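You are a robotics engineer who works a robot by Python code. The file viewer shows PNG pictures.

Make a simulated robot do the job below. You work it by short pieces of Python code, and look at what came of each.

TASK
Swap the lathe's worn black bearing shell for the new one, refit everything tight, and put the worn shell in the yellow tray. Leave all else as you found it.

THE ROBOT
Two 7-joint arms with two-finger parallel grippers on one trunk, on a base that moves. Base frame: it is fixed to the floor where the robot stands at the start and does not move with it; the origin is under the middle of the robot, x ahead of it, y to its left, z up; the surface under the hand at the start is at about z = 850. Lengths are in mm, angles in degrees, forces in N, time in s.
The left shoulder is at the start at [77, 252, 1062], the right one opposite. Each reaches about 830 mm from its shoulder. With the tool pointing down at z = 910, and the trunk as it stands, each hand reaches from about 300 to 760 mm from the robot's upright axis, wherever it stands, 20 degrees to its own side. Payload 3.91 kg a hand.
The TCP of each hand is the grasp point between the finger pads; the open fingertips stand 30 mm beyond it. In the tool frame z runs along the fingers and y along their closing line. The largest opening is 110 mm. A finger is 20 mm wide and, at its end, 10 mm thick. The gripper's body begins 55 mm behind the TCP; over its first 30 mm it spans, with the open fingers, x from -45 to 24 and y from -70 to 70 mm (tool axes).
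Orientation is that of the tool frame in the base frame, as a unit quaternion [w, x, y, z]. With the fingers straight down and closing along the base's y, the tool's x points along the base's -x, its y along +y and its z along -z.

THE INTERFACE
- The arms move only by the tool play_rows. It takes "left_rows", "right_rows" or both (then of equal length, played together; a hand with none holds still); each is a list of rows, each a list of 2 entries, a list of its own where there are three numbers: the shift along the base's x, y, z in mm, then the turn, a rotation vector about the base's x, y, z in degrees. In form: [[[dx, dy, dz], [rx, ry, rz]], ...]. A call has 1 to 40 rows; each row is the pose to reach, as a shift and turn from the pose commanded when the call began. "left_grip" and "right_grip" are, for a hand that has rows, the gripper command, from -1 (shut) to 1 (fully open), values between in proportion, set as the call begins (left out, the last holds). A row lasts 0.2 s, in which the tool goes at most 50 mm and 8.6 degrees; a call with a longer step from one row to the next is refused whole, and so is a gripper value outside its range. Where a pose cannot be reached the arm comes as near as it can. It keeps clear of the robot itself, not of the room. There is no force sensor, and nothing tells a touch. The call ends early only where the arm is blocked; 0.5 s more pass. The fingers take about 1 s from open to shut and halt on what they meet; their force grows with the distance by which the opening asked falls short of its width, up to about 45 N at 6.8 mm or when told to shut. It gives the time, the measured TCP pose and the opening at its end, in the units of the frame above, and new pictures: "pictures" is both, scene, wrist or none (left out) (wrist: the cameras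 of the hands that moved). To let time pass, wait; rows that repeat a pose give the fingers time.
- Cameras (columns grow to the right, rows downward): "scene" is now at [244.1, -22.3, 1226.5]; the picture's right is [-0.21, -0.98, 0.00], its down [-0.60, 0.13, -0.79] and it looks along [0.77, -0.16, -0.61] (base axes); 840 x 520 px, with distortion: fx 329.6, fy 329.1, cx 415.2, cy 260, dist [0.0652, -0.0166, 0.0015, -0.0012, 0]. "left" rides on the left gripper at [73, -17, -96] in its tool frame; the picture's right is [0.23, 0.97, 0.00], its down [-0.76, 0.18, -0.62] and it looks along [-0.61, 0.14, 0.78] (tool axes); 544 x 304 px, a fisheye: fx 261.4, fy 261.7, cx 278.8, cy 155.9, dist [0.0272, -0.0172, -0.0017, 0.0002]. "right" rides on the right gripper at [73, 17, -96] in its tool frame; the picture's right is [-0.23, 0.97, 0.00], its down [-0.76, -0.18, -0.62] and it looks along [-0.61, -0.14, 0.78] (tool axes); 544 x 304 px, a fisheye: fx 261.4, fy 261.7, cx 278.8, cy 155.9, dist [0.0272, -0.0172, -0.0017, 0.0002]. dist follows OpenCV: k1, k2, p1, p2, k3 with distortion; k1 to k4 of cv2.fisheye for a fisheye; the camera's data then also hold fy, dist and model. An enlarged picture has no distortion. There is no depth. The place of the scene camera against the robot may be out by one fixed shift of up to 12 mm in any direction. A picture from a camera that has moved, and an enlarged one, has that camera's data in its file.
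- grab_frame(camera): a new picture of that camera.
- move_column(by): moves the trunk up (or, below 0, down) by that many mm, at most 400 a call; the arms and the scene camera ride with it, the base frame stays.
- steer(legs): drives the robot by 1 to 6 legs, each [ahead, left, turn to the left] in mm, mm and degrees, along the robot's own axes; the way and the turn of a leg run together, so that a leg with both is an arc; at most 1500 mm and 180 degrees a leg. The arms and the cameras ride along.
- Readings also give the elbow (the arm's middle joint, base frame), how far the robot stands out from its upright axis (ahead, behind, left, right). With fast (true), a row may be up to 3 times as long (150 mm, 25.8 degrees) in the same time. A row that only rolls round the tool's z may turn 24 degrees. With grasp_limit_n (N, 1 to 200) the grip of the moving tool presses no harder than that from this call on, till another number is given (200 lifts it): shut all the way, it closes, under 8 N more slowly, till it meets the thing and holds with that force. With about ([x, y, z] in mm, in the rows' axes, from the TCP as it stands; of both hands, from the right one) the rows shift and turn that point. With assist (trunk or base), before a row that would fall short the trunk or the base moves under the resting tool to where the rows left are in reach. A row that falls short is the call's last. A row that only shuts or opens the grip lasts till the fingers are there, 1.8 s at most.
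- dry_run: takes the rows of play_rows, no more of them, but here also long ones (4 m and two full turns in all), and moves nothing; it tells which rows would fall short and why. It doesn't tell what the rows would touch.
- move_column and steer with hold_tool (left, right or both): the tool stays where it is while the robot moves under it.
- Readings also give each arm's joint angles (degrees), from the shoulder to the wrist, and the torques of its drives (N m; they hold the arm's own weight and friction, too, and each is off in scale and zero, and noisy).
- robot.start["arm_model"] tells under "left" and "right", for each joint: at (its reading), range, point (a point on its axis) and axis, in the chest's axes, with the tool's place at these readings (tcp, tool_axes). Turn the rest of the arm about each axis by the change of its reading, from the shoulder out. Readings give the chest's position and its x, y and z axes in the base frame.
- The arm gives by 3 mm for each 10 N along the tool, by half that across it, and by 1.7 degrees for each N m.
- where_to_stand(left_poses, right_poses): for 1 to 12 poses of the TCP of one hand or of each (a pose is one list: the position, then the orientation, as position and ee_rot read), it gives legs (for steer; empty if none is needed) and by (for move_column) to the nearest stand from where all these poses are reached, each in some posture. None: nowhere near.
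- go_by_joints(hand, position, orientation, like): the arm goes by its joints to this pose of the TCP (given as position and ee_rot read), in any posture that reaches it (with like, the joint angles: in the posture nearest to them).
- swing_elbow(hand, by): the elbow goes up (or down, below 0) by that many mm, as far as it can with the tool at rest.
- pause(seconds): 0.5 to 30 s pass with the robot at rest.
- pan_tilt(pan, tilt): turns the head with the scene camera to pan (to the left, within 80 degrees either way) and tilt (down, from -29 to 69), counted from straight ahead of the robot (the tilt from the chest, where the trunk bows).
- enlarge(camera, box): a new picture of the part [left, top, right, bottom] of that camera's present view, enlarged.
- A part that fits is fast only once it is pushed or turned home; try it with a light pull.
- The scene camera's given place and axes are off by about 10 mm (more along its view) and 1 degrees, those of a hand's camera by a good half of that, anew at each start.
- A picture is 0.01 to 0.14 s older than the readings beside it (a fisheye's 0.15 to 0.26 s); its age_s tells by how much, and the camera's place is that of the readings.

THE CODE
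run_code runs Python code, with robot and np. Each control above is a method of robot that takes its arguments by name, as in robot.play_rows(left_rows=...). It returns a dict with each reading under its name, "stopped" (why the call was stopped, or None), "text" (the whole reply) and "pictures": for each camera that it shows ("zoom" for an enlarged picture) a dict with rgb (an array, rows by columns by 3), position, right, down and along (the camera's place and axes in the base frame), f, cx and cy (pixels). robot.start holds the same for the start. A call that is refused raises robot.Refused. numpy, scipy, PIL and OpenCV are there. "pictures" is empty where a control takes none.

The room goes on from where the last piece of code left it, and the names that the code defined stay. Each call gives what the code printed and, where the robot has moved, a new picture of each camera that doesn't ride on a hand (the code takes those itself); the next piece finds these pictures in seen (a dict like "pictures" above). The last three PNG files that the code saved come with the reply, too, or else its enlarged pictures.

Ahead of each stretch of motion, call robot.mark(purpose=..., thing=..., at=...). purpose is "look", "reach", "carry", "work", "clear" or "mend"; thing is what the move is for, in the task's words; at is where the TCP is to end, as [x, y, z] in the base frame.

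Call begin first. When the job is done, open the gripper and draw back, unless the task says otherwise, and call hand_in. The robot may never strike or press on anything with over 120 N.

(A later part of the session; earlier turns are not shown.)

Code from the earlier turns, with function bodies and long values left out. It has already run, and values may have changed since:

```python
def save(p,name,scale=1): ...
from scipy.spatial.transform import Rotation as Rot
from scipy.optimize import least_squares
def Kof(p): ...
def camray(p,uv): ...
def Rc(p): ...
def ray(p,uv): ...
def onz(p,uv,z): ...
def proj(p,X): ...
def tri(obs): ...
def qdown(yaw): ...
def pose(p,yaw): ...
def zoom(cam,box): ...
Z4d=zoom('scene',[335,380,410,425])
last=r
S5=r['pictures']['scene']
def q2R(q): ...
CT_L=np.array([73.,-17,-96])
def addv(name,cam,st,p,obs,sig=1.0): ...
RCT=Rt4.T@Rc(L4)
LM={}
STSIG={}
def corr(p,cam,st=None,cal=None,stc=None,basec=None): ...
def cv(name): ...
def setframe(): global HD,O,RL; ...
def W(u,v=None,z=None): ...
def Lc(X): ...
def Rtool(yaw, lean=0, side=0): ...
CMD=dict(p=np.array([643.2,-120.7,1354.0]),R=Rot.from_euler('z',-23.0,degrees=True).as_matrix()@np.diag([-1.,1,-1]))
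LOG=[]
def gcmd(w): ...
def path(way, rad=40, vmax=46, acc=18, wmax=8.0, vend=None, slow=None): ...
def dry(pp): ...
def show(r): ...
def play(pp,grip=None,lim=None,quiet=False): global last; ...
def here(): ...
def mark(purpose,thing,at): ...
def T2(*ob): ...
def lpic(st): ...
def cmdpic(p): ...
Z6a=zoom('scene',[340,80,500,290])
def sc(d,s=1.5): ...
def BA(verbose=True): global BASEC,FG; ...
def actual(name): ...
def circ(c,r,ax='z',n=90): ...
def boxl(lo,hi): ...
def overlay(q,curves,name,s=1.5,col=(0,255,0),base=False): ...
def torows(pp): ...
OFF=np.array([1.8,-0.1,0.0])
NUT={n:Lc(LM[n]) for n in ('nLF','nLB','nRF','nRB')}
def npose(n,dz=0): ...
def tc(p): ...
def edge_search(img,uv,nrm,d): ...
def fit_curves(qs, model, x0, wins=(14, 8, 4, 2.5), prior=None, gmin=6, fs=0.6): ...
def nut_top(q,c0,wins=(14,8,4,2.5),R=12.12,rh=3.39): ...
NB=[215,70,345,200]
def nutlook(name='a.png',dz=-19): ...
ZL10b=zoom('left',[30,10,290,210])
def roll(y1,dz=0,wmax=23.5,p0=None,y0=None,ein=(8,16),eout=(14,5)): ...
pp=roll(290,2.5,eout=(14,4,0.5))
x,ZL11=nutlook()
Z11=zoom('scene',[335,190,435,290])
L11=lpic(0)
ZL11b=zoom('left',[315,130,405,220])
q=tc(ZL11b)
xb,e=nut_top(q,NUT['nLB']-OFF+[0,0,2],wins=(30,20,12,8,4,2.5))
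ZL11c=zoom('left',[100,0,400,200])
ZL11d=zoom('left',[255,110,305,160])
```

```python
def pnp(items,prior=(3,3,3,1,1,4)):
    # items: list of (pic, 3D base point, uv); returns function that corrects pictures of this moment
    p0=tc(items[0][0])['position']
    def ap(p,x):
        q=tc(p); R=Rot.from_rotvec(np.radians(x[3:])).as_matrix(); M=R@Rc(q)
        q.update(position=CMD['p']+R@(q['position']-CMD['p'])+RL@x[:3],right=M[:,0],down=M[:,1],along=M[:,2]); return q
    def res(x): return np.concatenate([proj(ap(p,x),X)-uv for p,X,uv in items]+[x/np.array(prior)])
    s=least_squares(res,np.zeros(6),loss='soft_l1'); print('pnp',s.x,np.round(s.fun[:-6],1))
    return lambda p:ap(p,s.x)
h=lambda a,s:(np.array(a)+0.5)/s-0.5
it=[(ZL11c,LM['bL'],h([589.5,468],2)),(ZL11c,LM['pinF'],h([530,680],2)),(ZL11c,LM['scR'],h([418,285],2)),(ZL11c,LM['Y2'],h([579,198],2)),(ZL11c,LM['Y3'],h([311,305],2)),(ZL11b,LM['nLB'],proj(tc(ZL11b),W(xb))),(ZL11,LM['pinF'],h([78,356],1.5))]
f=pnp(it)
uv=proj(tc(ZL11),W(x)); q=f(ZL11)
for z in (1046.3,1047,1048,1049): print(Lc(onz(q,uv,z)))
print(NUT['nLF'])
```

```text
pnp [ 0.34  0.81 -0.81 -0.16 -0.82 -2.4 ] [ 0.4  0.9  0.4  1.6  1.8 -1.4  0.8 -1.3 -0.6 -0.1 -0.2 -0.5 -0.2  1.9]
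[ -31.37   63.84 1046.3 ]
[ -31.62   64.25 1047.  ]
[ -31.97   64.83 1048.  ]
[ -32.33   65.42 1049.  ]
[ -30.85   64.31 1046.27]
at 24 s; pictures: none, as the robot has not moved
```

```python
Y0,Y1=-34,290
def zerr(r):
    c=robot.grab_frame(camera='left')['pictures']['left']
    a=r['left_position'][2]-CMD['p'][2]; b=c['position'][2]-cmdpic(c)['position'][2]
    return round(a,1),round(b,1)
r=play([here()]+roll(Y0,-1.6),grip=36)
r=play([here()],grip=0)
x,ZL12=nutlook('a.png')
r=play(roll(Y1,4.5,eout=(14,4,0.5)))
print(zerr(r))
x,ZL13=nutlook('b.png')
```

```text
t27.9 stop: None | cmd [ -32.65   64.41 1065.9 ] [-34.   0.   0.] | err [-0.27  0.72 -0.5 ] [-0.24 -0.09 -0.26] | w 36.3 
    q [ 119.1   44.9 -102.2   97.4  -81.2   85.8 -161.6] tq [11.71 -0.04  7.73 -3.26 -0.05 -0.32  0.08]
t28.5 stop: None | cmd [ -32.65   64.41 1065.9 ] [-34.   0.   0.] | err [-0.27  0.72 -0.7 ] [-0.13 -0.1   0.1 ] | w 23.2 
    q [ 119.1   44.9 -102.2   97.4  -81.2   85.7 -161.2] tq [11.62 -0.43  8.2  -3.03 -0.15 -0.35  0.03]
nut at [ -32.76   64.28 1047.7 ] rel [ -0.11  -0.12 -18.2 ] tool [ 0.02 -0.17 18.2 ] (0.19, 0.83, 127)
t32.2 stop: None | cmd [ -32.65   64.41 1070.4 ] [290.   0.   0.] | err [ 1.75  0.23 -3.6 ] [-0.26 -0.01  0.24] | w 22.2 
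    q [ 136.6   39.4 -126.3   97.6  -68.3   72.   159.2] tq [15.32 -1.98  9.08 -7.24 -0.62 -0.53  0.13]
(np.float64(-3.6), np.float64(-2.5))
nut at [ -33.11   65.17 1052.05] rel [ -0.46   0.76 -18.35] tool [ 0.87 -0.17 18.35] (0.26, 0.83, 121)
at 32 s; pictures: scene, a.png, b.png
```

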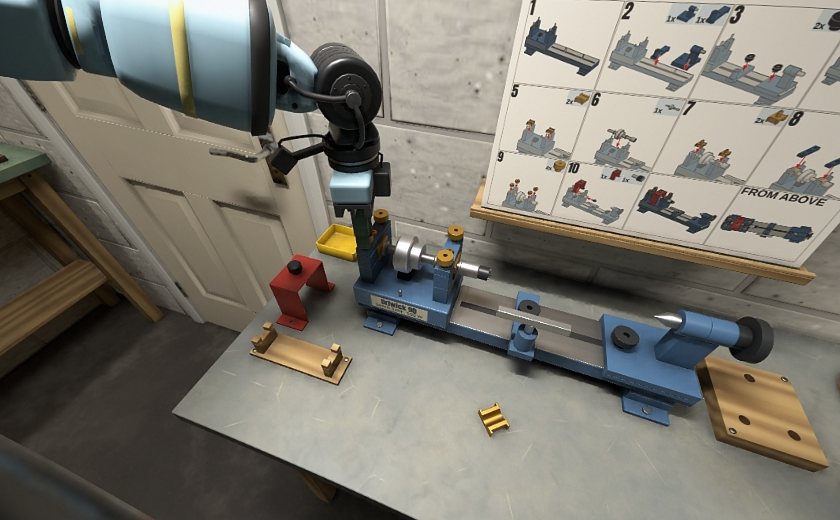

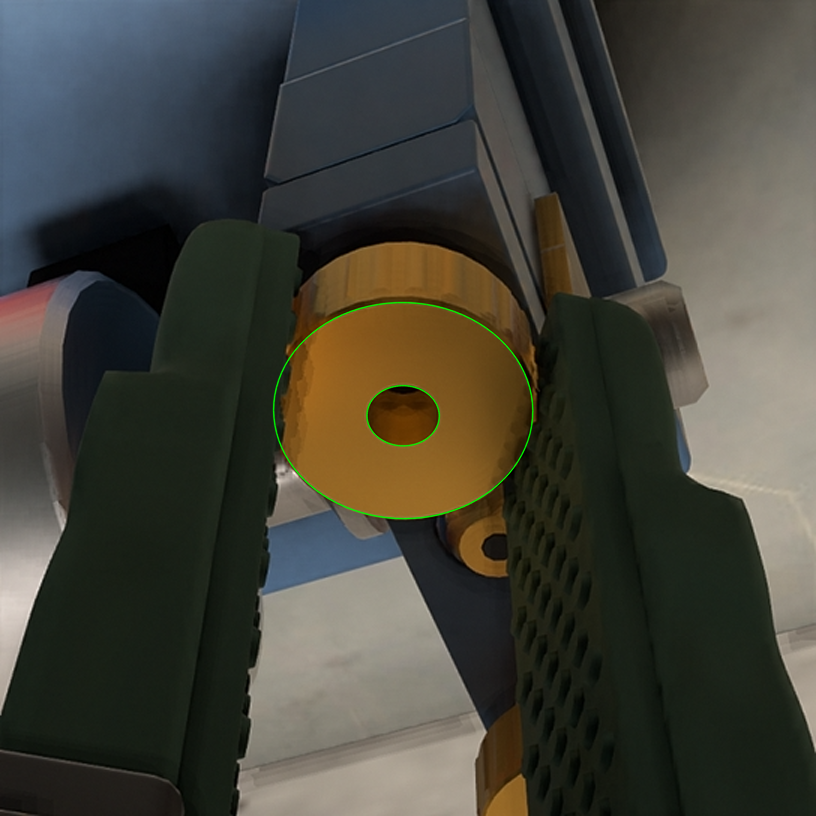

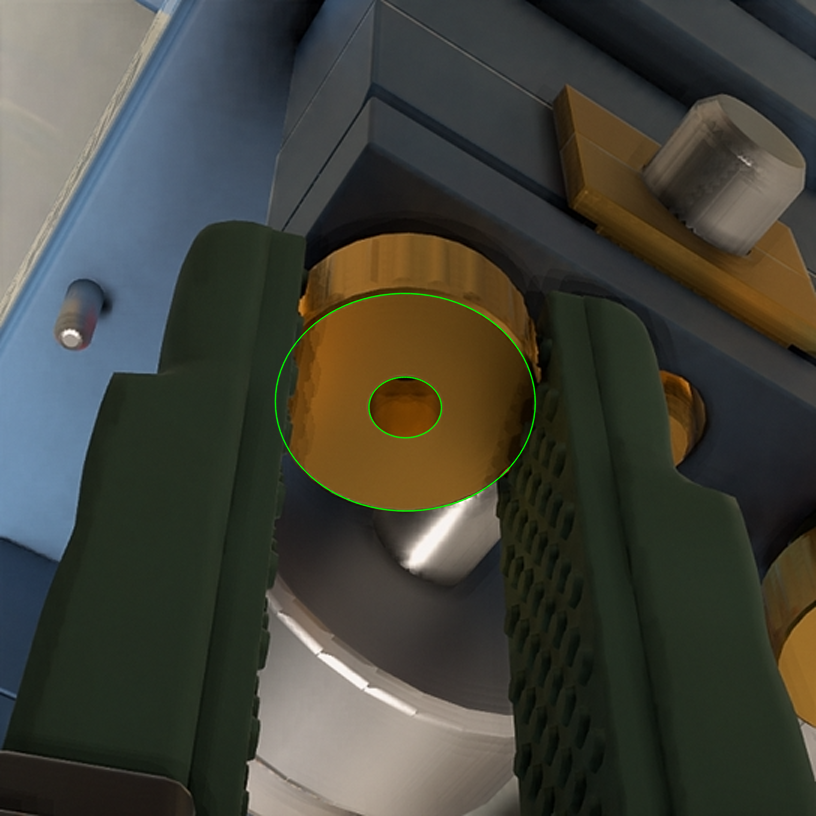

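```python
ns=2
for i in range(3):
    r=play([here()]+roll(Y0,-3.6),grip=36,quiet=True)
    r=play([here()]+roll(Y1,4.5,eout=(14,4,0.5)),grip=0); ns+=1
    ze=zerr(r); print(ns,ze)
    x,zz=nutlook('s%d.png'%i)
    if np.mean(ze)>-1.9: break
```

```text
t40.6 stop: None | cmd [ -32.65   64.41 1071.3 ] [290.   0.   0.] | err [ 1.55 -0.07 -2.4 ] [0.   0.   0.24] | w 22.4 
    q [ 136.2   39.5 -125.8   97.7  -68.7   72.5  159.4] tq [14.27 -2.94  9.06 -6.28  0.51 -0.08  0.09]
3 (np.float64(-2.4), np.float64(-2.6))
nut at [ -33.03   64.87 1052.94] rel [ -0.38   0.47 -18.36] tool [ 0.57 -0.2  18.36] (0.29, 0.83, 119)
t48.7 stop: None | cmd [ -32.65   64.41 1072.2 ] [290.   0.   0.] | err [ 1.63  1.36 -3.1 ] [0.05 0.1  0.07] | w 22.3 
    q [ 135.2   39.6 -125.    97.3  -69.1   72.9  159.3] tq [14.92 -2.42  8.94 -6.92 -0.3  -0.37  0.08]
4 (np.float64(-3.1), np.float64(-3.4))
nut at [ -33.08   65.03 1054.09] rel [ -0.43   0.62 -18.11] tool [ 0.73 -0.19 18.11] (0.29, 0.84, 120)
t57.0 stop: None | cmd [ -32.65   64.41 1073.1 ] [290.   0.   0.] | err [ 1.07  1.14 -0.1 ] [-0.2  -0.16  0.24] | w 22.4 
    q [ 135.6   40.1 -124.    97.6  -69.3   73.8  159.5] tq [11.45 -2.13  6.99 -4.96  0.02 -0.42 -0.05]
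5 (np.float64(-0.1), np.float64(-0.9))
nut at [ -32.78   64.31 1055.31] rel [ -0.13  -0.1  -17.79] tool [-0.05 -0.15 17.79] (0.24, 0.85, 118)
at 57 s; pictures: scene, s0.png, s1.png, s2.png
```

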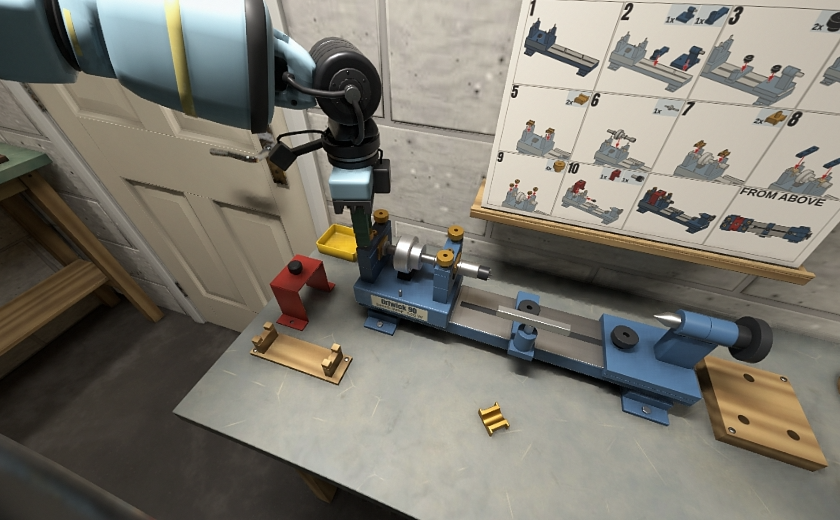

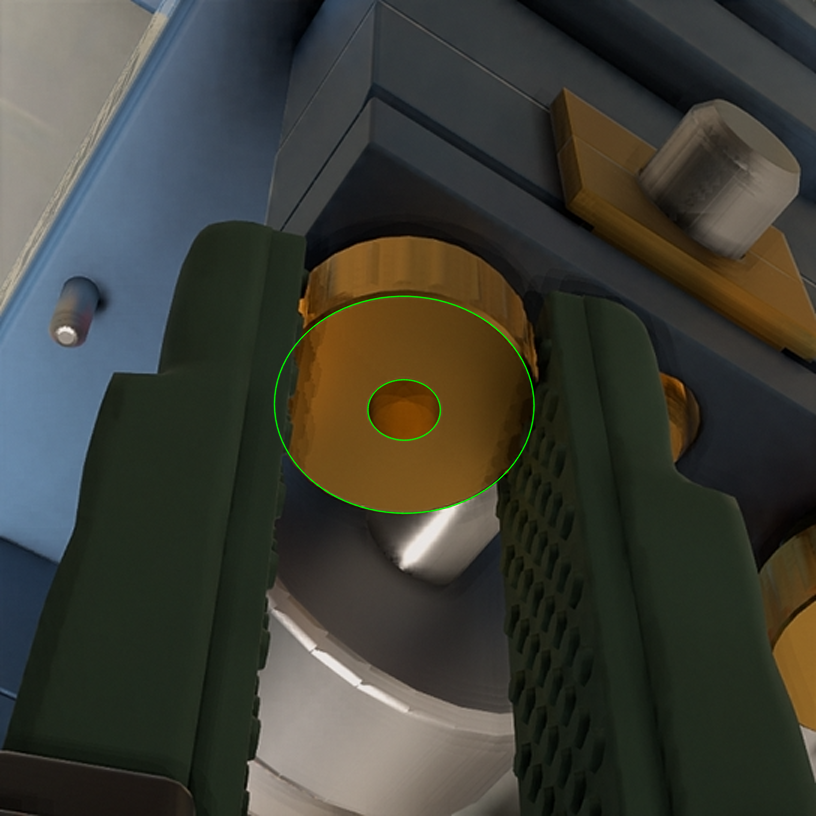

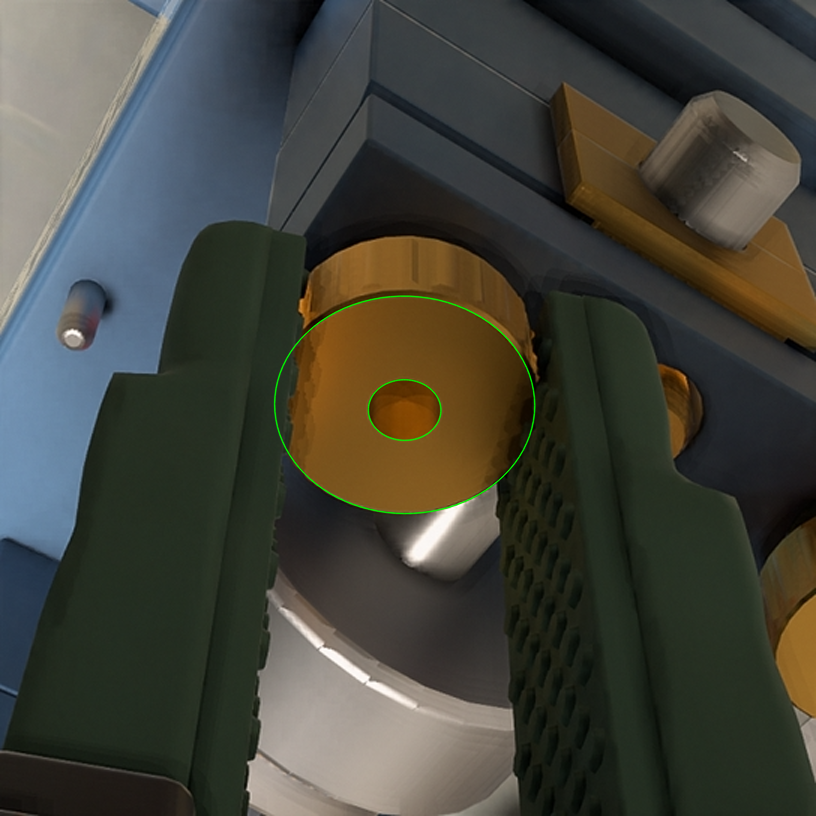

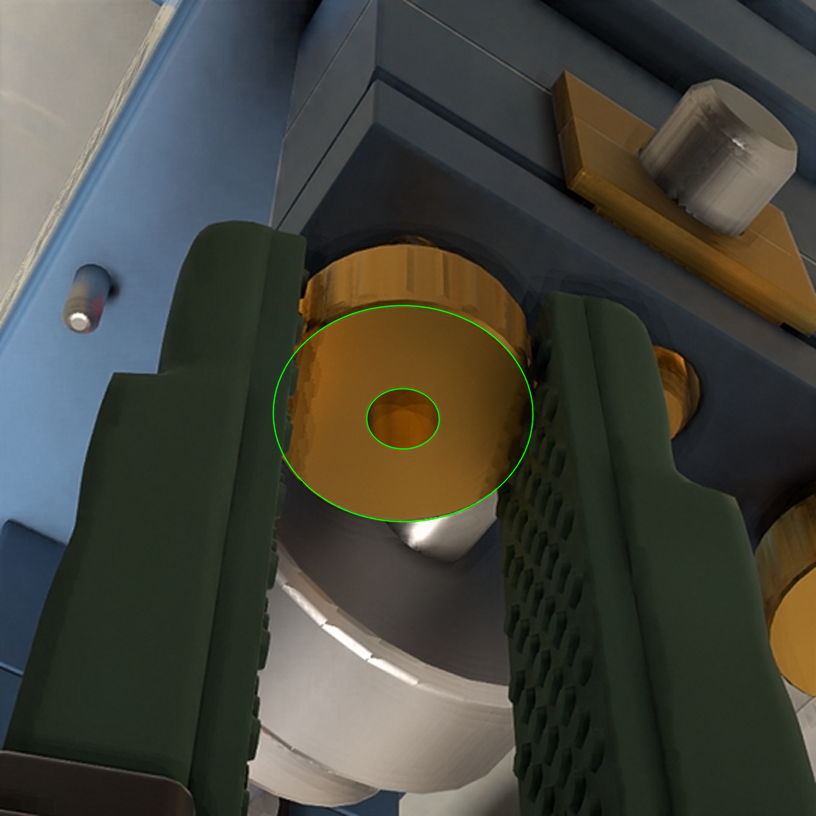

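```python
print('capR FR',T2((cv('ZL6a'),h([251,45],1.5)),(cv('ZL7b'),h([349,91],1.5)),(cv('Z8a'),h([805,515],1.5))))
print('capR FL',T2((cv('ZL6a'),h([449,97],1.5)),(cv('ZL7b'),h([557,145],1.5)),(cv('Z8a'),h([698,484],1.5))))
print('capL FR',T2((cv('ZL6b'),h([492,135],1.5)),(cv('ZL7c'),h([384,103],1.5)),(cv('Z8a'),h([241,366],1.5))))
print('capL FL',T2((cv('ZL6b'),h([684,186],1.5)),(cv('ZL7c'),h([565,147],1.5)),(cv('Z8a'),h([146,343],1.5))))
s5=corr(S5,'scene','s5')
print('table',Lc(onz(s5,[[173,411],[292,464],[417,519],[315,250]],849.3)))
print('stand',Lc(onz(cv('Z5b'),[[46,291],[457,440],[522,319]],855.5)))
print('shell',Lc(onz(corr(Z4d,'scene','s4'),[[244,288],[439,443],[568,277]],849.3)))
for p in ([-125,-50,887],[-125,-115,887],[-230,-50,880],[-230,-115,880],[-255,15,890],[-230,-185,890]):
    print(p,dry([np.r_[W(-32,64,1110),290,0,0],np.r_[W(-100,20,1110),150,0,0],np.r_[W(p[0],p[1],1080),0,0,0],np.r_[W(p),0,0,0]]))
```

```text
capR FR (array([ -42.59,  -78.17, 1024.6 ]), [array([ 0.6, -0.4]), array([ 0.6, -0.2]), array([ 0.7, -0.3])])
capR FL (array([ -42.67,  -54.35, 1025.48]), [array([0.4, 0.6]), array([-0.7, -0.4]), array([-0.1,  0.1])])
capL FR (array([ -42.47,   52.55, 1025.58]), [array([-0.3, -0. ]), array([-0.8, -0.2]), array([-0.5, -0.2])])
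capL FL (array([ -42.51,   76.22, 1025.22]), [array([-0.7, -0.6]), array([-0.9,  0.3]), array([-0.7, -0.3])])
table [[-298.95  271.77  849.3 ]
 [-301.99   61.56  849.3 ]
 [-300.58 -120.23  849.3 ]
 [  87.47  271.26  849.3 ]]
stand [[-184.55  227.89  855.5 ]
 [-183.81   56.38  855.5 ]
 [-134.76   56.68  855.5 ]]
shell [[-149.62 -166.55  849.3 ]
 [-176.9  -189.85  849.3 ]
 [-158.87 -210.94  849.3 ]]
[-125, -50, 887] every row is in reach
[-125, -115, 887] every row is in reach
[-230, -50, 880] every row is in reach
[-230, -115, 880] every row is in reach
[-255, 15, 890] left hand would fall short: row 4 (row 4: joint 4 at its end (1 is at the shoulder); short by 167.0 mm and 0.0 degrees; another posture of the arm reaches the last pose; with assist the robot looks for a place from which the rows are in reach)
[-230, -185, 890] every row is in reach
at 57 s; pictures: scene
```

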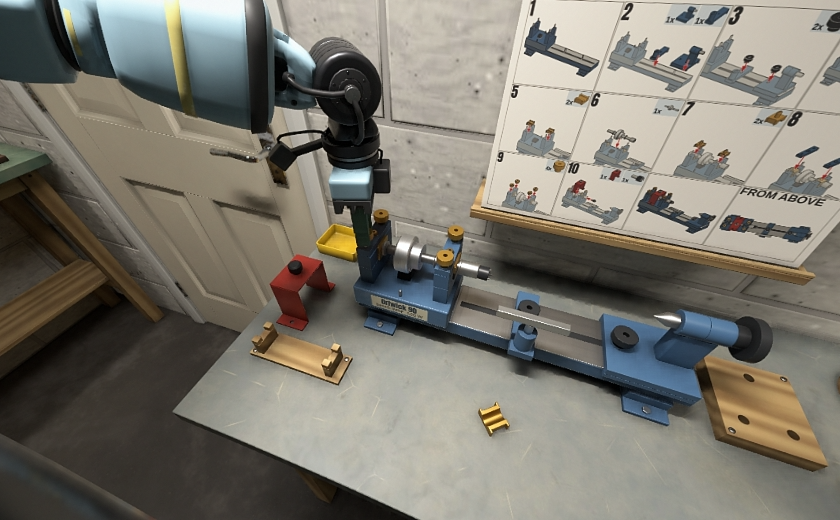

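```python
PARK=dict(nLB=(-120,-50),nRB=(-120,-115),nLF=(-158,-50),nRF=(-158,-115))
ZPARK=887.6
def tail(pp,f=0.08):
    # ease the last row out, so that the hand is still for the picture
    a=pp[-2] if len(pp)>1 else here(); b=pp[-1]
    return pp[:-1]+[b+(a-b)*f,b]
def nut_to_bench(n,label,z=ZPARK):
    u,v=PARK[n]; c=Lc(CMD['p']); y=CMD['a'][0]
    mark('carry',label,W(u,v,z))
    way=[(W(c[0],c[1],1104),y),(W(u+6,v+4,1085),min(y,50)),(W(u,v,930),0),(W(u,v,z),0)]
    pp=path(way,rad=[12,50,20],wmax=22,slow=[(0,12,12),(-8,0,6)])
    print(len(pp),dry(pp))
    try: return play(pp)
    except robot.Refused as e:
        print('refused',e); pp=path(way,rad=[12,50,20],wmax=8.4,slow=[(0,12,12),(-8,0,6)]); print(len(pp)); raise
r=nut_to_bench('nLF','the left front nut')
print(zerr(r))
L14=lpic(0); save(L14,'a.png',2); Z14=zoom('scene',[345,200,505,310]); save(Z14,'b.png')
```

```text
20 every row is in reach
refused row 3 steps farther than a row can; nothing moved
40
Traceback (most recent call last):
  File "code45", line 17, in <module>
    r=nut_to_bench('nLF','the left front nut')
  File "code45", line 14, in nut_to_bench
    try: return play(pp)
                ~~~~^^^^
  File "code21", line 63, in play
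    r=robot.play_rows(left_rows=torows(pp),**kw); last=r
Refused: row 3 steps farther than a row can; nothing moved
at 57 s; pictures: scene
```

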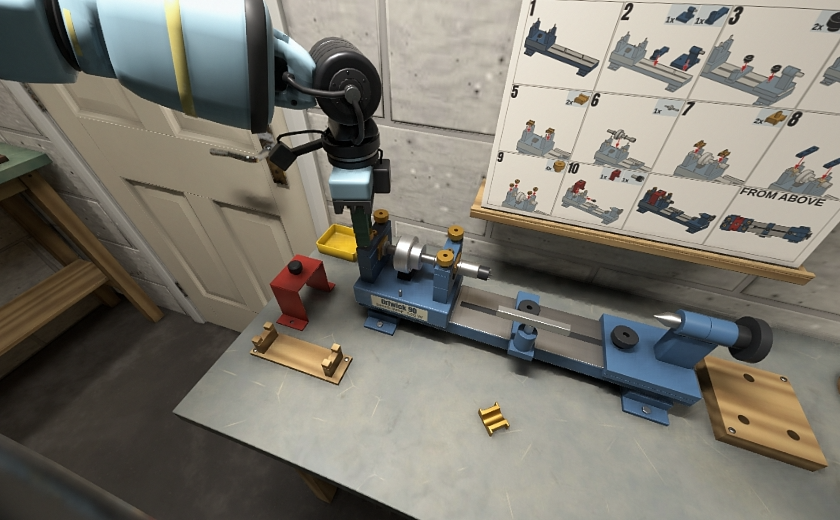

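```python
def play(pp,grip=None,lim=None,quiet=False,fast=False):
    global last
    assert len(pp)<=40,len(pp)
    kw={}
    if grip is not None: kw['left_grip']=gcmd(grip); CMD['g']=grip
    if lim is not None: kw['grasp_limit_n']=lim
    if fast: kw['fast']=True
    r=robot.play_rows(left_rows=torows(pp),**kw); last=r
    CMD['p']=pp[-1][:3].copy(); CMD['a']=pp[-1][3:].copy(); CMD['R']=Rtool(*CMD['a'])
    LOG.append((CMD['p'].copy(),CMD['a'].copy(),{k:v for k,v in r.items() if k!='pictures'}))
    if not quiet: show(r)
    if r['stopped'] or 'short' in r['text'] or 'block' in r['text']:
        print(r['text']); raise RuntimeError('stopped')
    return r
def zerr(r):
    c=robot.grab_frame(camera='left')['pictures']['left']
    a=r['left_position'][2]-CMD['p'][2]; b=c['position'][2]-cmdpic(c)['position'][2]
    return round(float(a),1),round(float(b),1)
def nut_to_bench(n,label,z=ZPARK):
    u,v=PARK[n]; c=Lc(CMD['p']); y=CMD['a'][0]
    mark('carry',label,W(u,v,z))
    way=[(W(c[0],c[1],1104),y),(W(u+6,v+4,1085),min(y,50)),(W(u,v,930),0),(W(u,v,z),0)]
    pp=path(way,rad=[12,50,20],wmax=20,slow=[(0,12,12),(-8,0,6)])
    d=dry(pp); assert d.startswith('every'),d
    return play(pp,fast=True)
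r=nut_to_bench('nLF','the left front nut')
print(zerr(r))
L14=lpic(0); save(L14,'a.png',2); Z14=zoom('scene',[345,200,505,310]); save(Z14,'b.png')
x,zz=nutlook('c.png')
```

```text
t61.5 stop: None | cmd [-158.   -50.   887.6] [0. 0. 0.] | err [ 0.92 -0.41  1.3 ] [-0.02  0.11  0.33] | w 22.4 
    q [ 104.6   32.2 -114.3  115.6 -102.9   68.   -92. ] tq [ 9.81  0.83  6.31 -0.69 -0.34 -0.58  0.05]
(1.3, 0.5)
nut at [-157.96  -50.16  869.75] rel [  0.04  -0.16 -17.85] tool [-0.04 -0.16 17.85] (0.23, 0.8, 118)
at 62 s; pictures: scene, a.png, b.png, c.png
```

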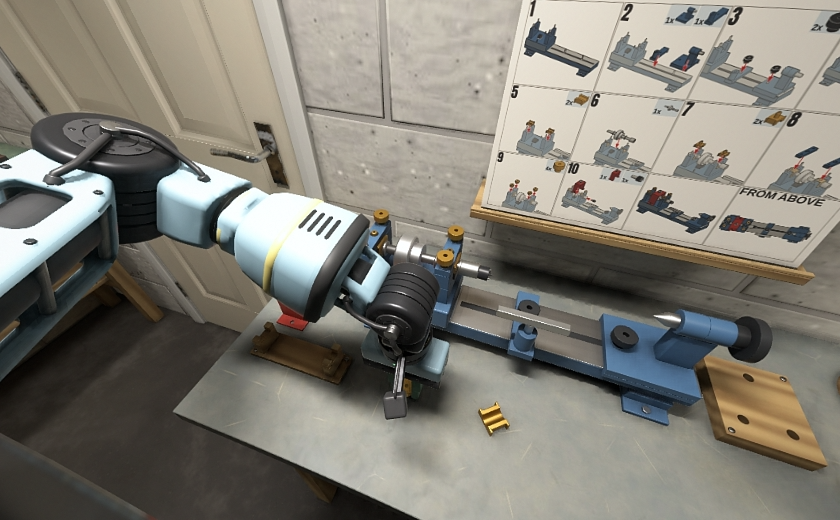

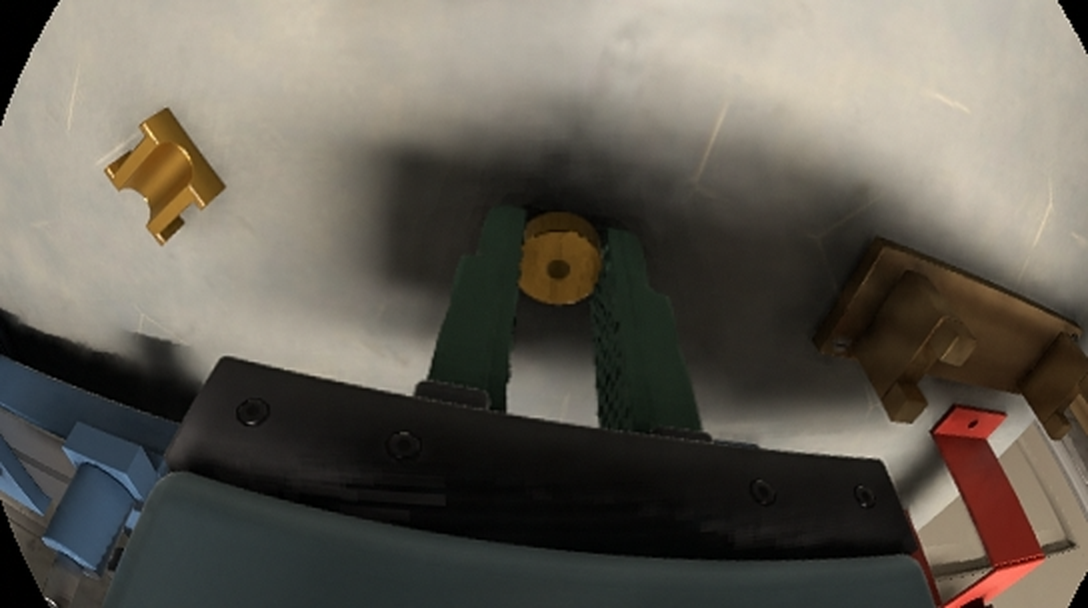

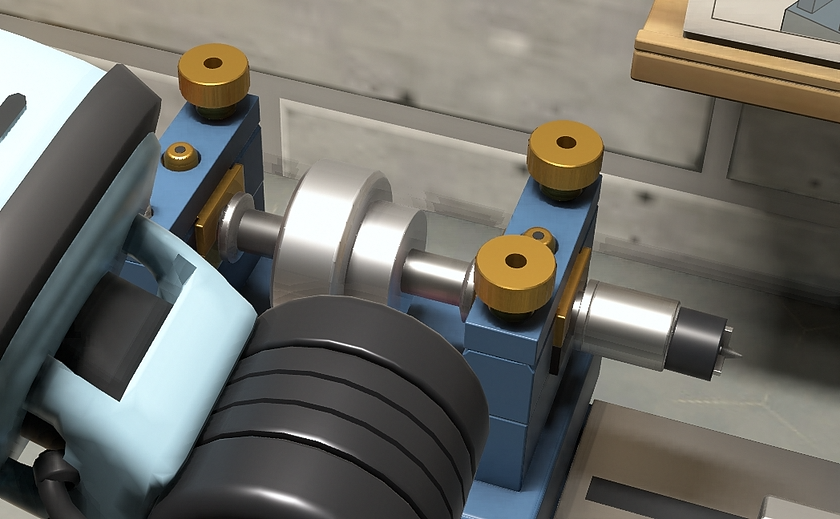

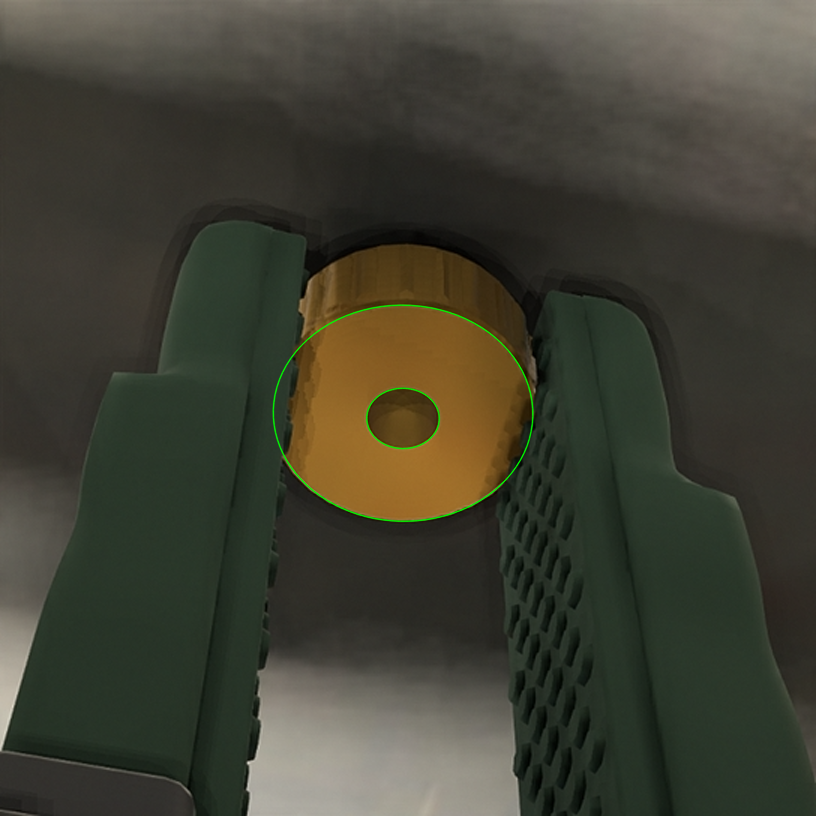

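```python
mark('clear','the left front nut',CMD['p']+[0,0,40])
r=play([here()],grip=42)
x,zz=nutlook(None); PK={'nLF':x}
ZL15s=tc(zoom('left',[40,40,130,135])); ZL15t=tc(zoom('left',[400,105,544,240]))
save(ZL15s,'c.png',1.5)
def to_nut(n,label,y0):
    tgt=npose(n); c=Lc(CMD['p'])
    mark('reach',label,W(tgt))
    pp=tail(path([(W(c[0],c[1],1100),0),(W(tgt[0],tgt[1],1106),y0),(W(tgt),y0)],rad=[60,22],slow=[(-18,0,14)]))
    d=dry(pp); assert d.startswith('every'),d
    return play(pp)
r=to_nut('nLB','the left back nut',-32)
x,zz=nutlook('a.png')
L16=lpic(0); save(L16,'b.png',2)
```

```text
t62.1 stop: None | cmd [-158.   -50.   887.6] [0. 0. 0.] | err [0.96 1.12 0.4 ] [-0.23 -0.04  0.1 ] | w 42.2 
    q [ 104.5   32.2 -114.4  115.6 -103.1   67.9  -92.2] tq [10.06  1.28  6.93 -0.28  0.06 -0.35  0.1 ]
nut at [-158.02  -50.33  870.84] rel [ -0.02  -0.33 -16.76] tool [ 0.02 -0.33 16.76] (0.23, 0.87, 130)
t65.2 stop: None | cmd [  29.69   64.53 1065.  ] [-32.   0.   0.] | err [0.11 1.04 0.3 ] [ 0.09 -0.24  0.3 ] | w 42.2 
    q [ 116.2   37.2  -99.9   79.9  -81.8   87.5 -168.3] tq [12.82  0.61  7.55 -3.15 -0.09 -0.46  0.06]
nut at [  28.36   63.85 1045.56] rel [ -1.32  -0.68 -19.44] tool [ 0.76 -1.28 19.44] (0.19, 0.86, 130)
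at 65 s; pictures: scene, c.png, a.png, b.png
```

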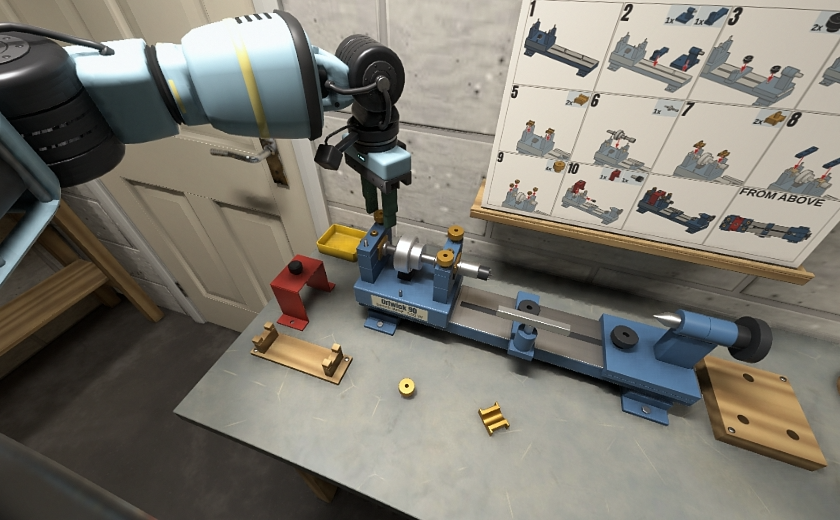

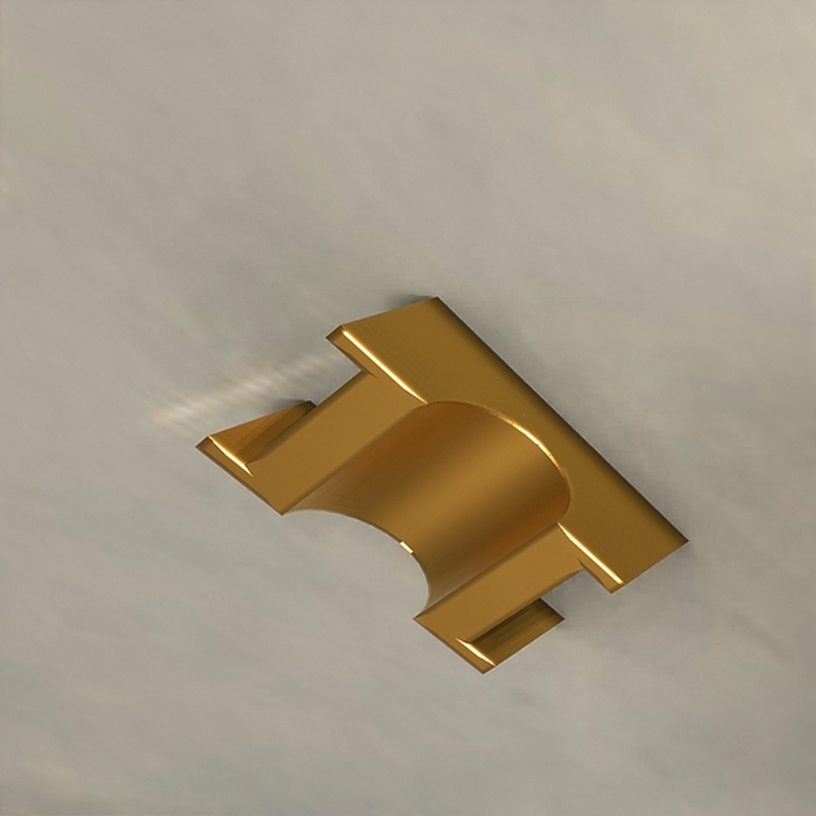

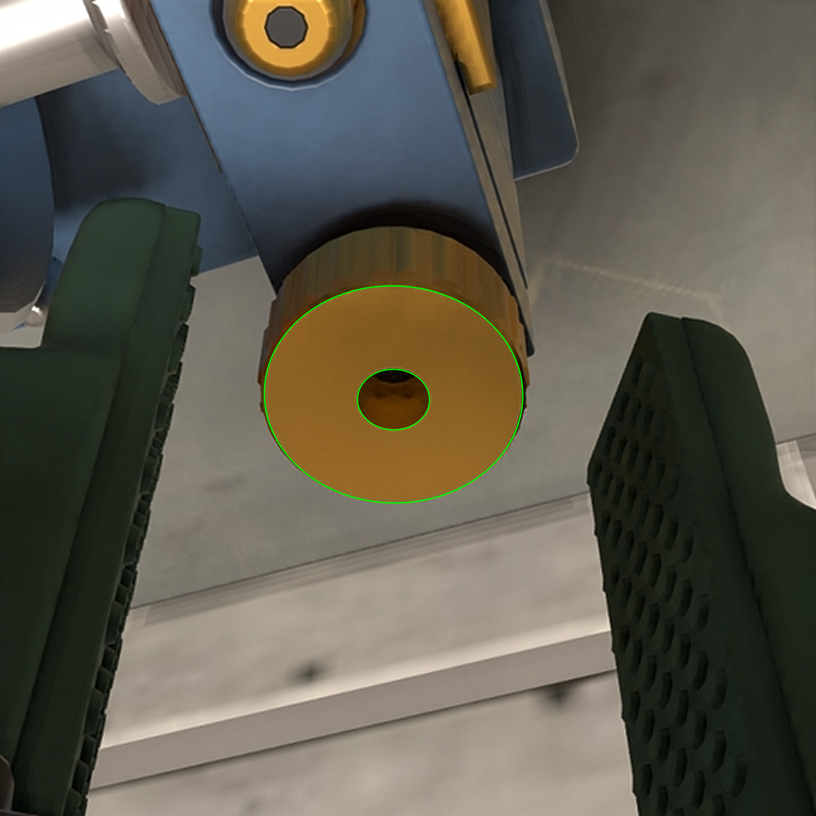

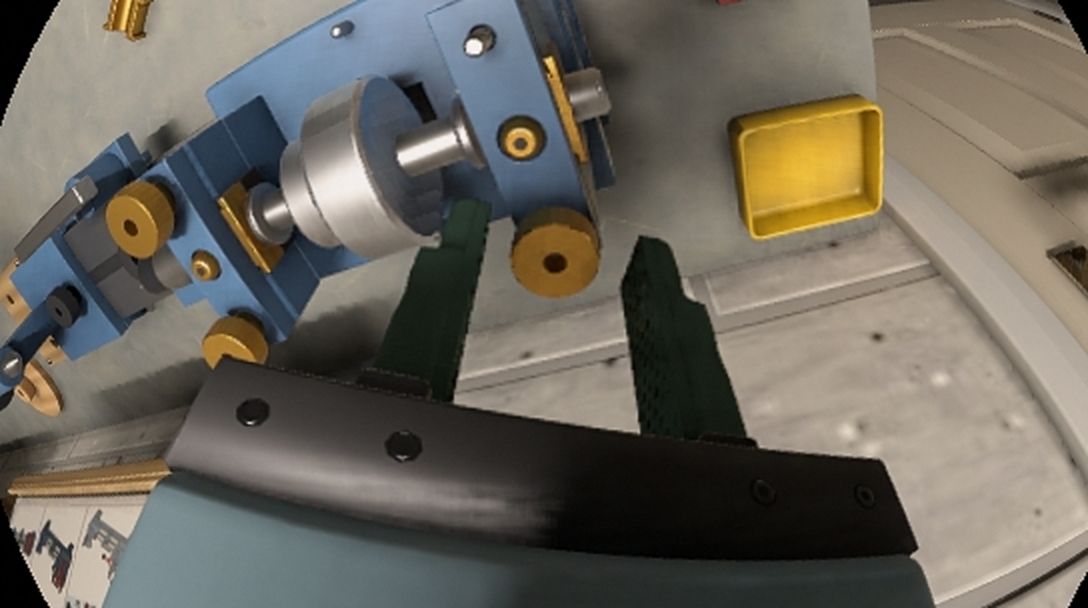

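```python
ZL16a=zoom('left',[195,0,315,95]); ZL16b=zoom('left',[40,70,160,190])
NC={'nLF':np.array([-32.6,64.45])}
def unscrew(n,label,y0,y1,xy,total=1475):
    mark('work',label,CMD['p'])
    NC[n]=np.array(xy); p=W(xy[0],xy[1],1065); done=0; first=True
    while done<total-1:
        a=CMD['a'][0] if first else y0
        if first:
            play([np.r_[p,a,0,0]],grip=0,quiet=True); nutlook(None); pre=[]
        else:
            play([here()]+roll(y0,0),grip=36,quiet=True); pre=[here()]
        d=min(y1-a,total-done); done+=d; fin=done>=total-1
        r=play(pre+roll(a+d,d/360+(3.6 if fin else 0),eout=(14,4,0.5) if fin else (14,5)),grip=0,quiet=not fin); first=False
        print(n,done,r['left_grip_width'],r['left_joint angles'][6],end=' | ')
    ze=zerr(r); print('zerr',ze); return r
r=unscrew('nLB','the left back nut',-28,290,[28.7,64.0])
x,zz=nutlook('a.png')
```

```text
nut at [  28.91   63.76 1046.61] rel [  0.21  -0.24 -18.39] tool [-0.31 -0.09 18.39] (0.16, 0.82, 127)
nLB 322.0 22.0 150.5 | nLB 640.0 22.2 150.3 | nLB 958.0 22.2 150.6 | nLB 1276.0 22.4 150.7 | t100.6 stop: None | cmd [  28.7   64.  1072.7] [171.   0.   0.] | err [ 1.41  1.05 -0.1 ] [0.33 0.15 0.04] | w 22.2 
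    q [ 124.8   35.7 -110.9   80.3  -74.1   82.8   33.4] tq [13.31 -0.76  7.36 -3.47  0.74 -0.12  0.03]
nLB 1475.0 22.2 33.4 | zerr (-0.1, 1.2)
nut at [  28.82   64.15 1054.38] rel [  0.12   0.15 -18.31] tool [ 0.1  -0.17 18.31] (0.27, 0.83, 118)
at 101 s; pictures: scene, a.png
```

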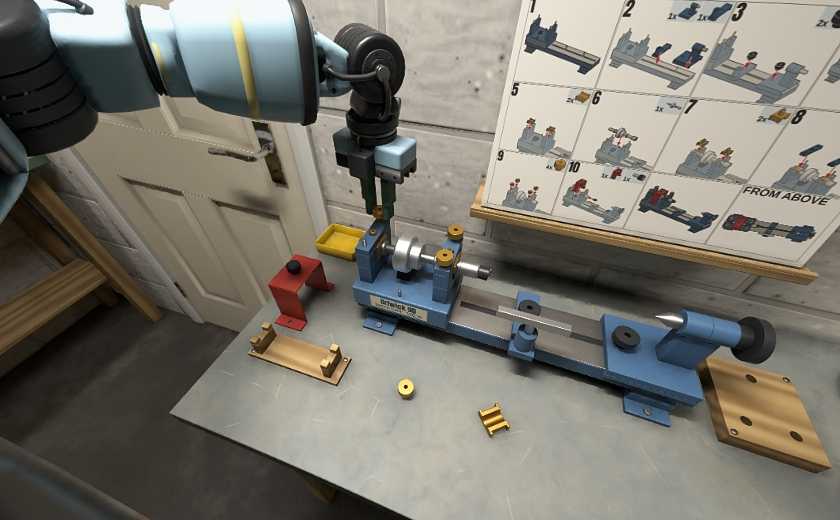

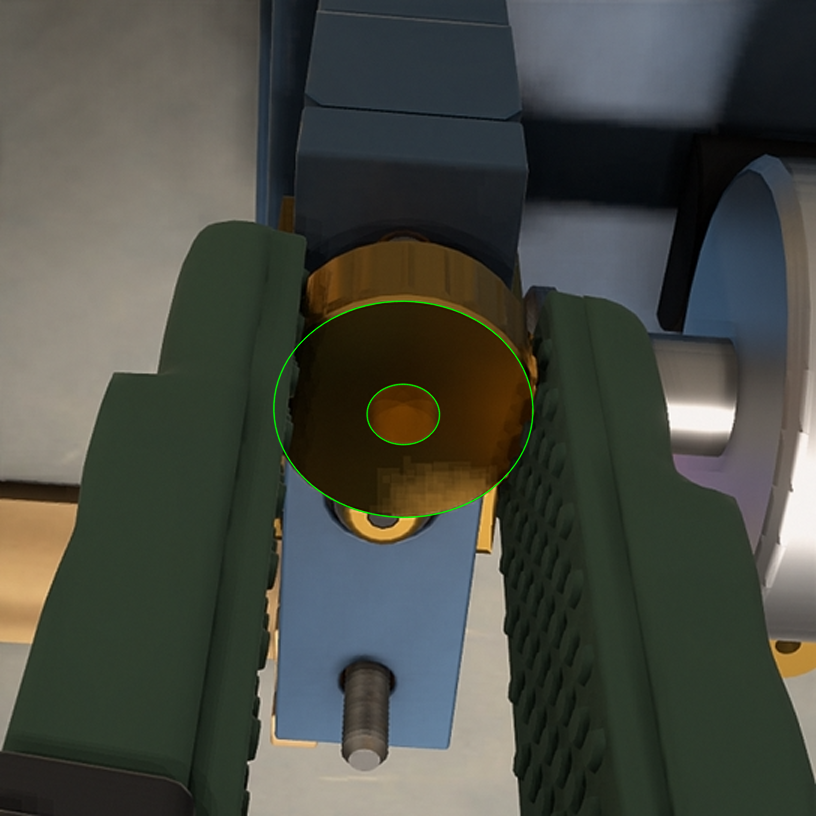

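```python
ZL17=zoom('left',[120,20,450,210]); P17=here(); ZL17n=zz
ZL17t=tc(ZL17)
r=nut_to_bench('nLB','the left back nut',ZPARK+0.6); print(zerr(r))
mark('clear','the left back nut',CMD['p']+[0,0,40])
r=play([here()],grip=42,quiet=True)
PK['nLB']=nutlook(None,-17)[0]
r=to_nut('nRF','the right front nut',-45)
x,zz=nutlook('a.png')
L18=lpic(0); save(L18,'b.png',2)
Z18=zoom('scene',[380,60,600,260]); S18=robot.grab_frame(camera='scene')['pictures']['scene']; save(Z18,'c.png')
```

```text
t103.9 stop: None | cmd [-120.   -50.   888.2] [0. 0. 0.] | err [0.94 1.05 0.9 ] [-0.02  0.11  0.22] | w 22.2 
    q [ 103.7   31.5 -111.5  108.2  -99.8   69.1  -99.5] tq [11.95  1.57  7.03 -0.9  -0.08 -0.51  0.08]
(0.9, 1.2)
nut at [-119.99  -50.04  869.73] rel [  0.01  -0.04 -18.47] tool [-0.01 -0.04 18.47] (0.19, 0.82, 130)
t107.5 stop: None | cmd [ -32.81  -65.91 1065.  ] [-45.   0.   0.] | err [ 1.19  1.04 -1.2 ] [-0.02 -0.11  0.2 ] | w 42.1 
    q [ 116.5   27.   -97.5   91.7  -81.4   86.7 -159.5] tq [13.1   1.17  7.8  -3.03 -0.03 -0.51  0.1 ]
nut at [ -32.8   -65.28 1043.93] rel [  0.01   0.63 -21.07] tool [ 0.44  0.45 21.07] (0.11, 0.95, 130)
at 108 s; pictures: scene, a.png, b.png, c.png
```

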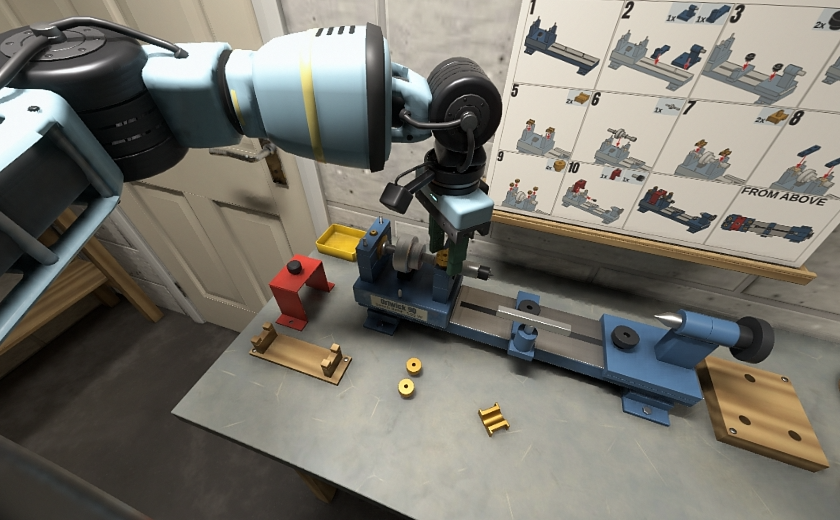

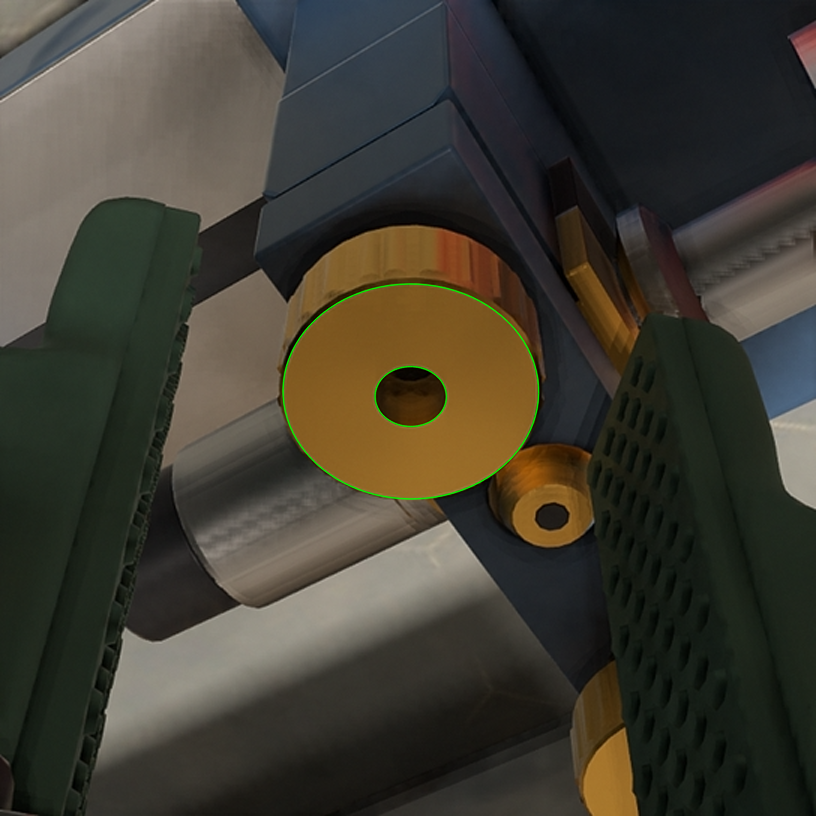

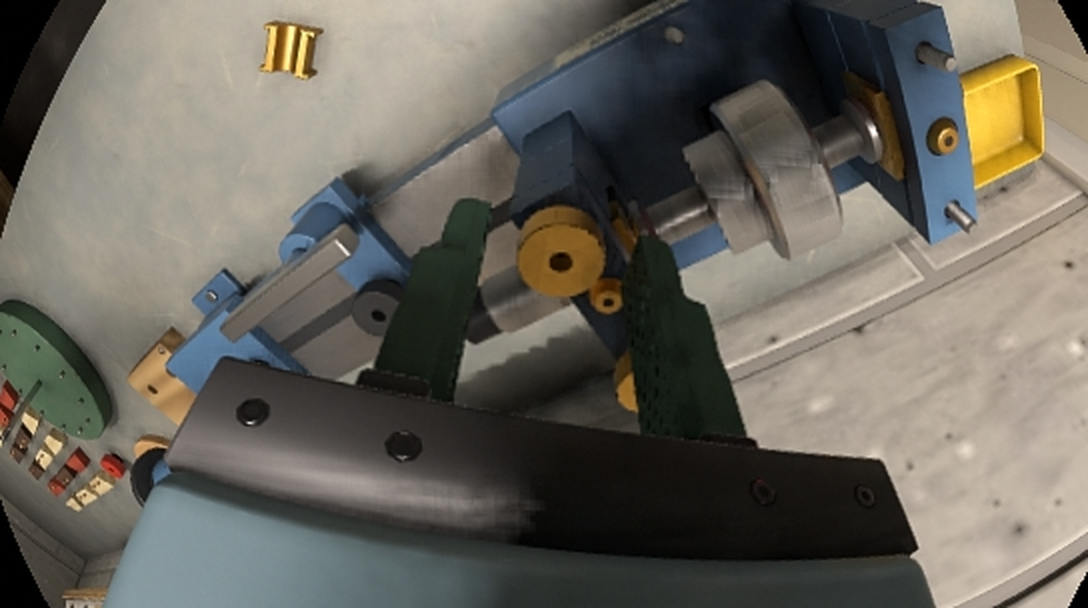

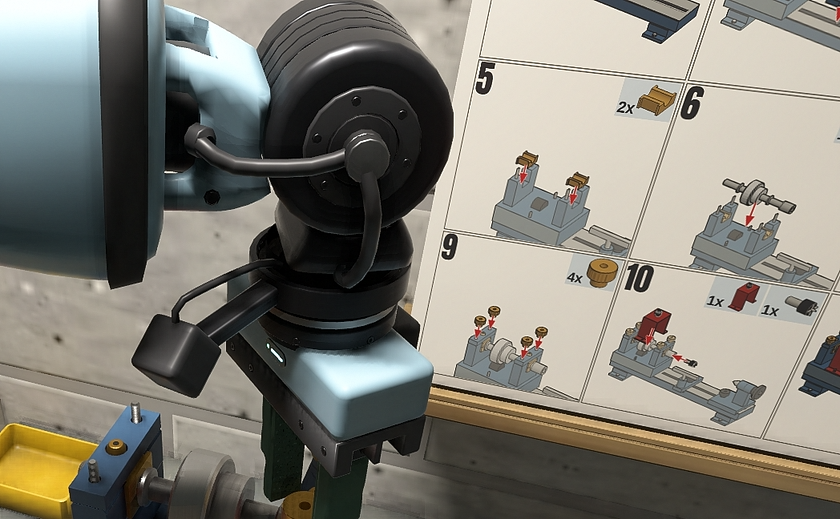

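```python
def hand_curves(p,R,a=14,d0=-2,d1=-30):
    out=[]
    for e in boxl([-a,-a,d1],[a,a,d0]): out.append(p+(CT_L+e@RCT.T)@R.T)
    for e in boxl([-24,-53,-90],[24,53,-55]): out.append(p+e@R.T)
    return out
overlay(corr(Z18,'scene'),hand_curves(CMD['p']+RL@OFF,CMD['R']),'b.png',1.5,base=True)
overlay(corr(Z6a,'scene'),hand_curves(W(1.8,0,1140),Rtool(0)),'c.png',1.5,base=True)
r=unscrew('nRF','the right front nut',-48,276,[-32.9,-65.4])
x,zz=nutlook('a.png')
```

```text
nut at [ -33.35  -65.08 1047.14] rel [ -0.45   0.32 -17.86] tool [ 0.54 -0.09 17.86] (0.2, 0.82, 130)
nRF 321.0 23.9 156.2 | nRF 645.0 23.4 156.0 | nRF 969.0 22.3 155.7 | nRF 1293.0 22.0 156.4 | t143.7 stop: None | cmd [ -32.9  -65.4 1072.7] [134.   0.   0.] | err [ 2.13 -0.53 -1.1 ] [0.05 0.22 0.12] | w 23.0 
    q [ 123.9   25.6 -106.8   91.2  -74.3   81.    17.6] tq [12.91  0.85  6.66 -3.56  0.53  0.32  0.04]
nRF 1475.0 23.0 17.6 | zerr (-1.1, 0.2)
nut at [ -32.69  -65.32 1054.88] rel [  0.21   0.08 -17.82] tool [ 0.09 -0.21 17.82] (0.28, 0.8, 122)
at 144 s; pictures: scene, b.png, c.png, a.png
```

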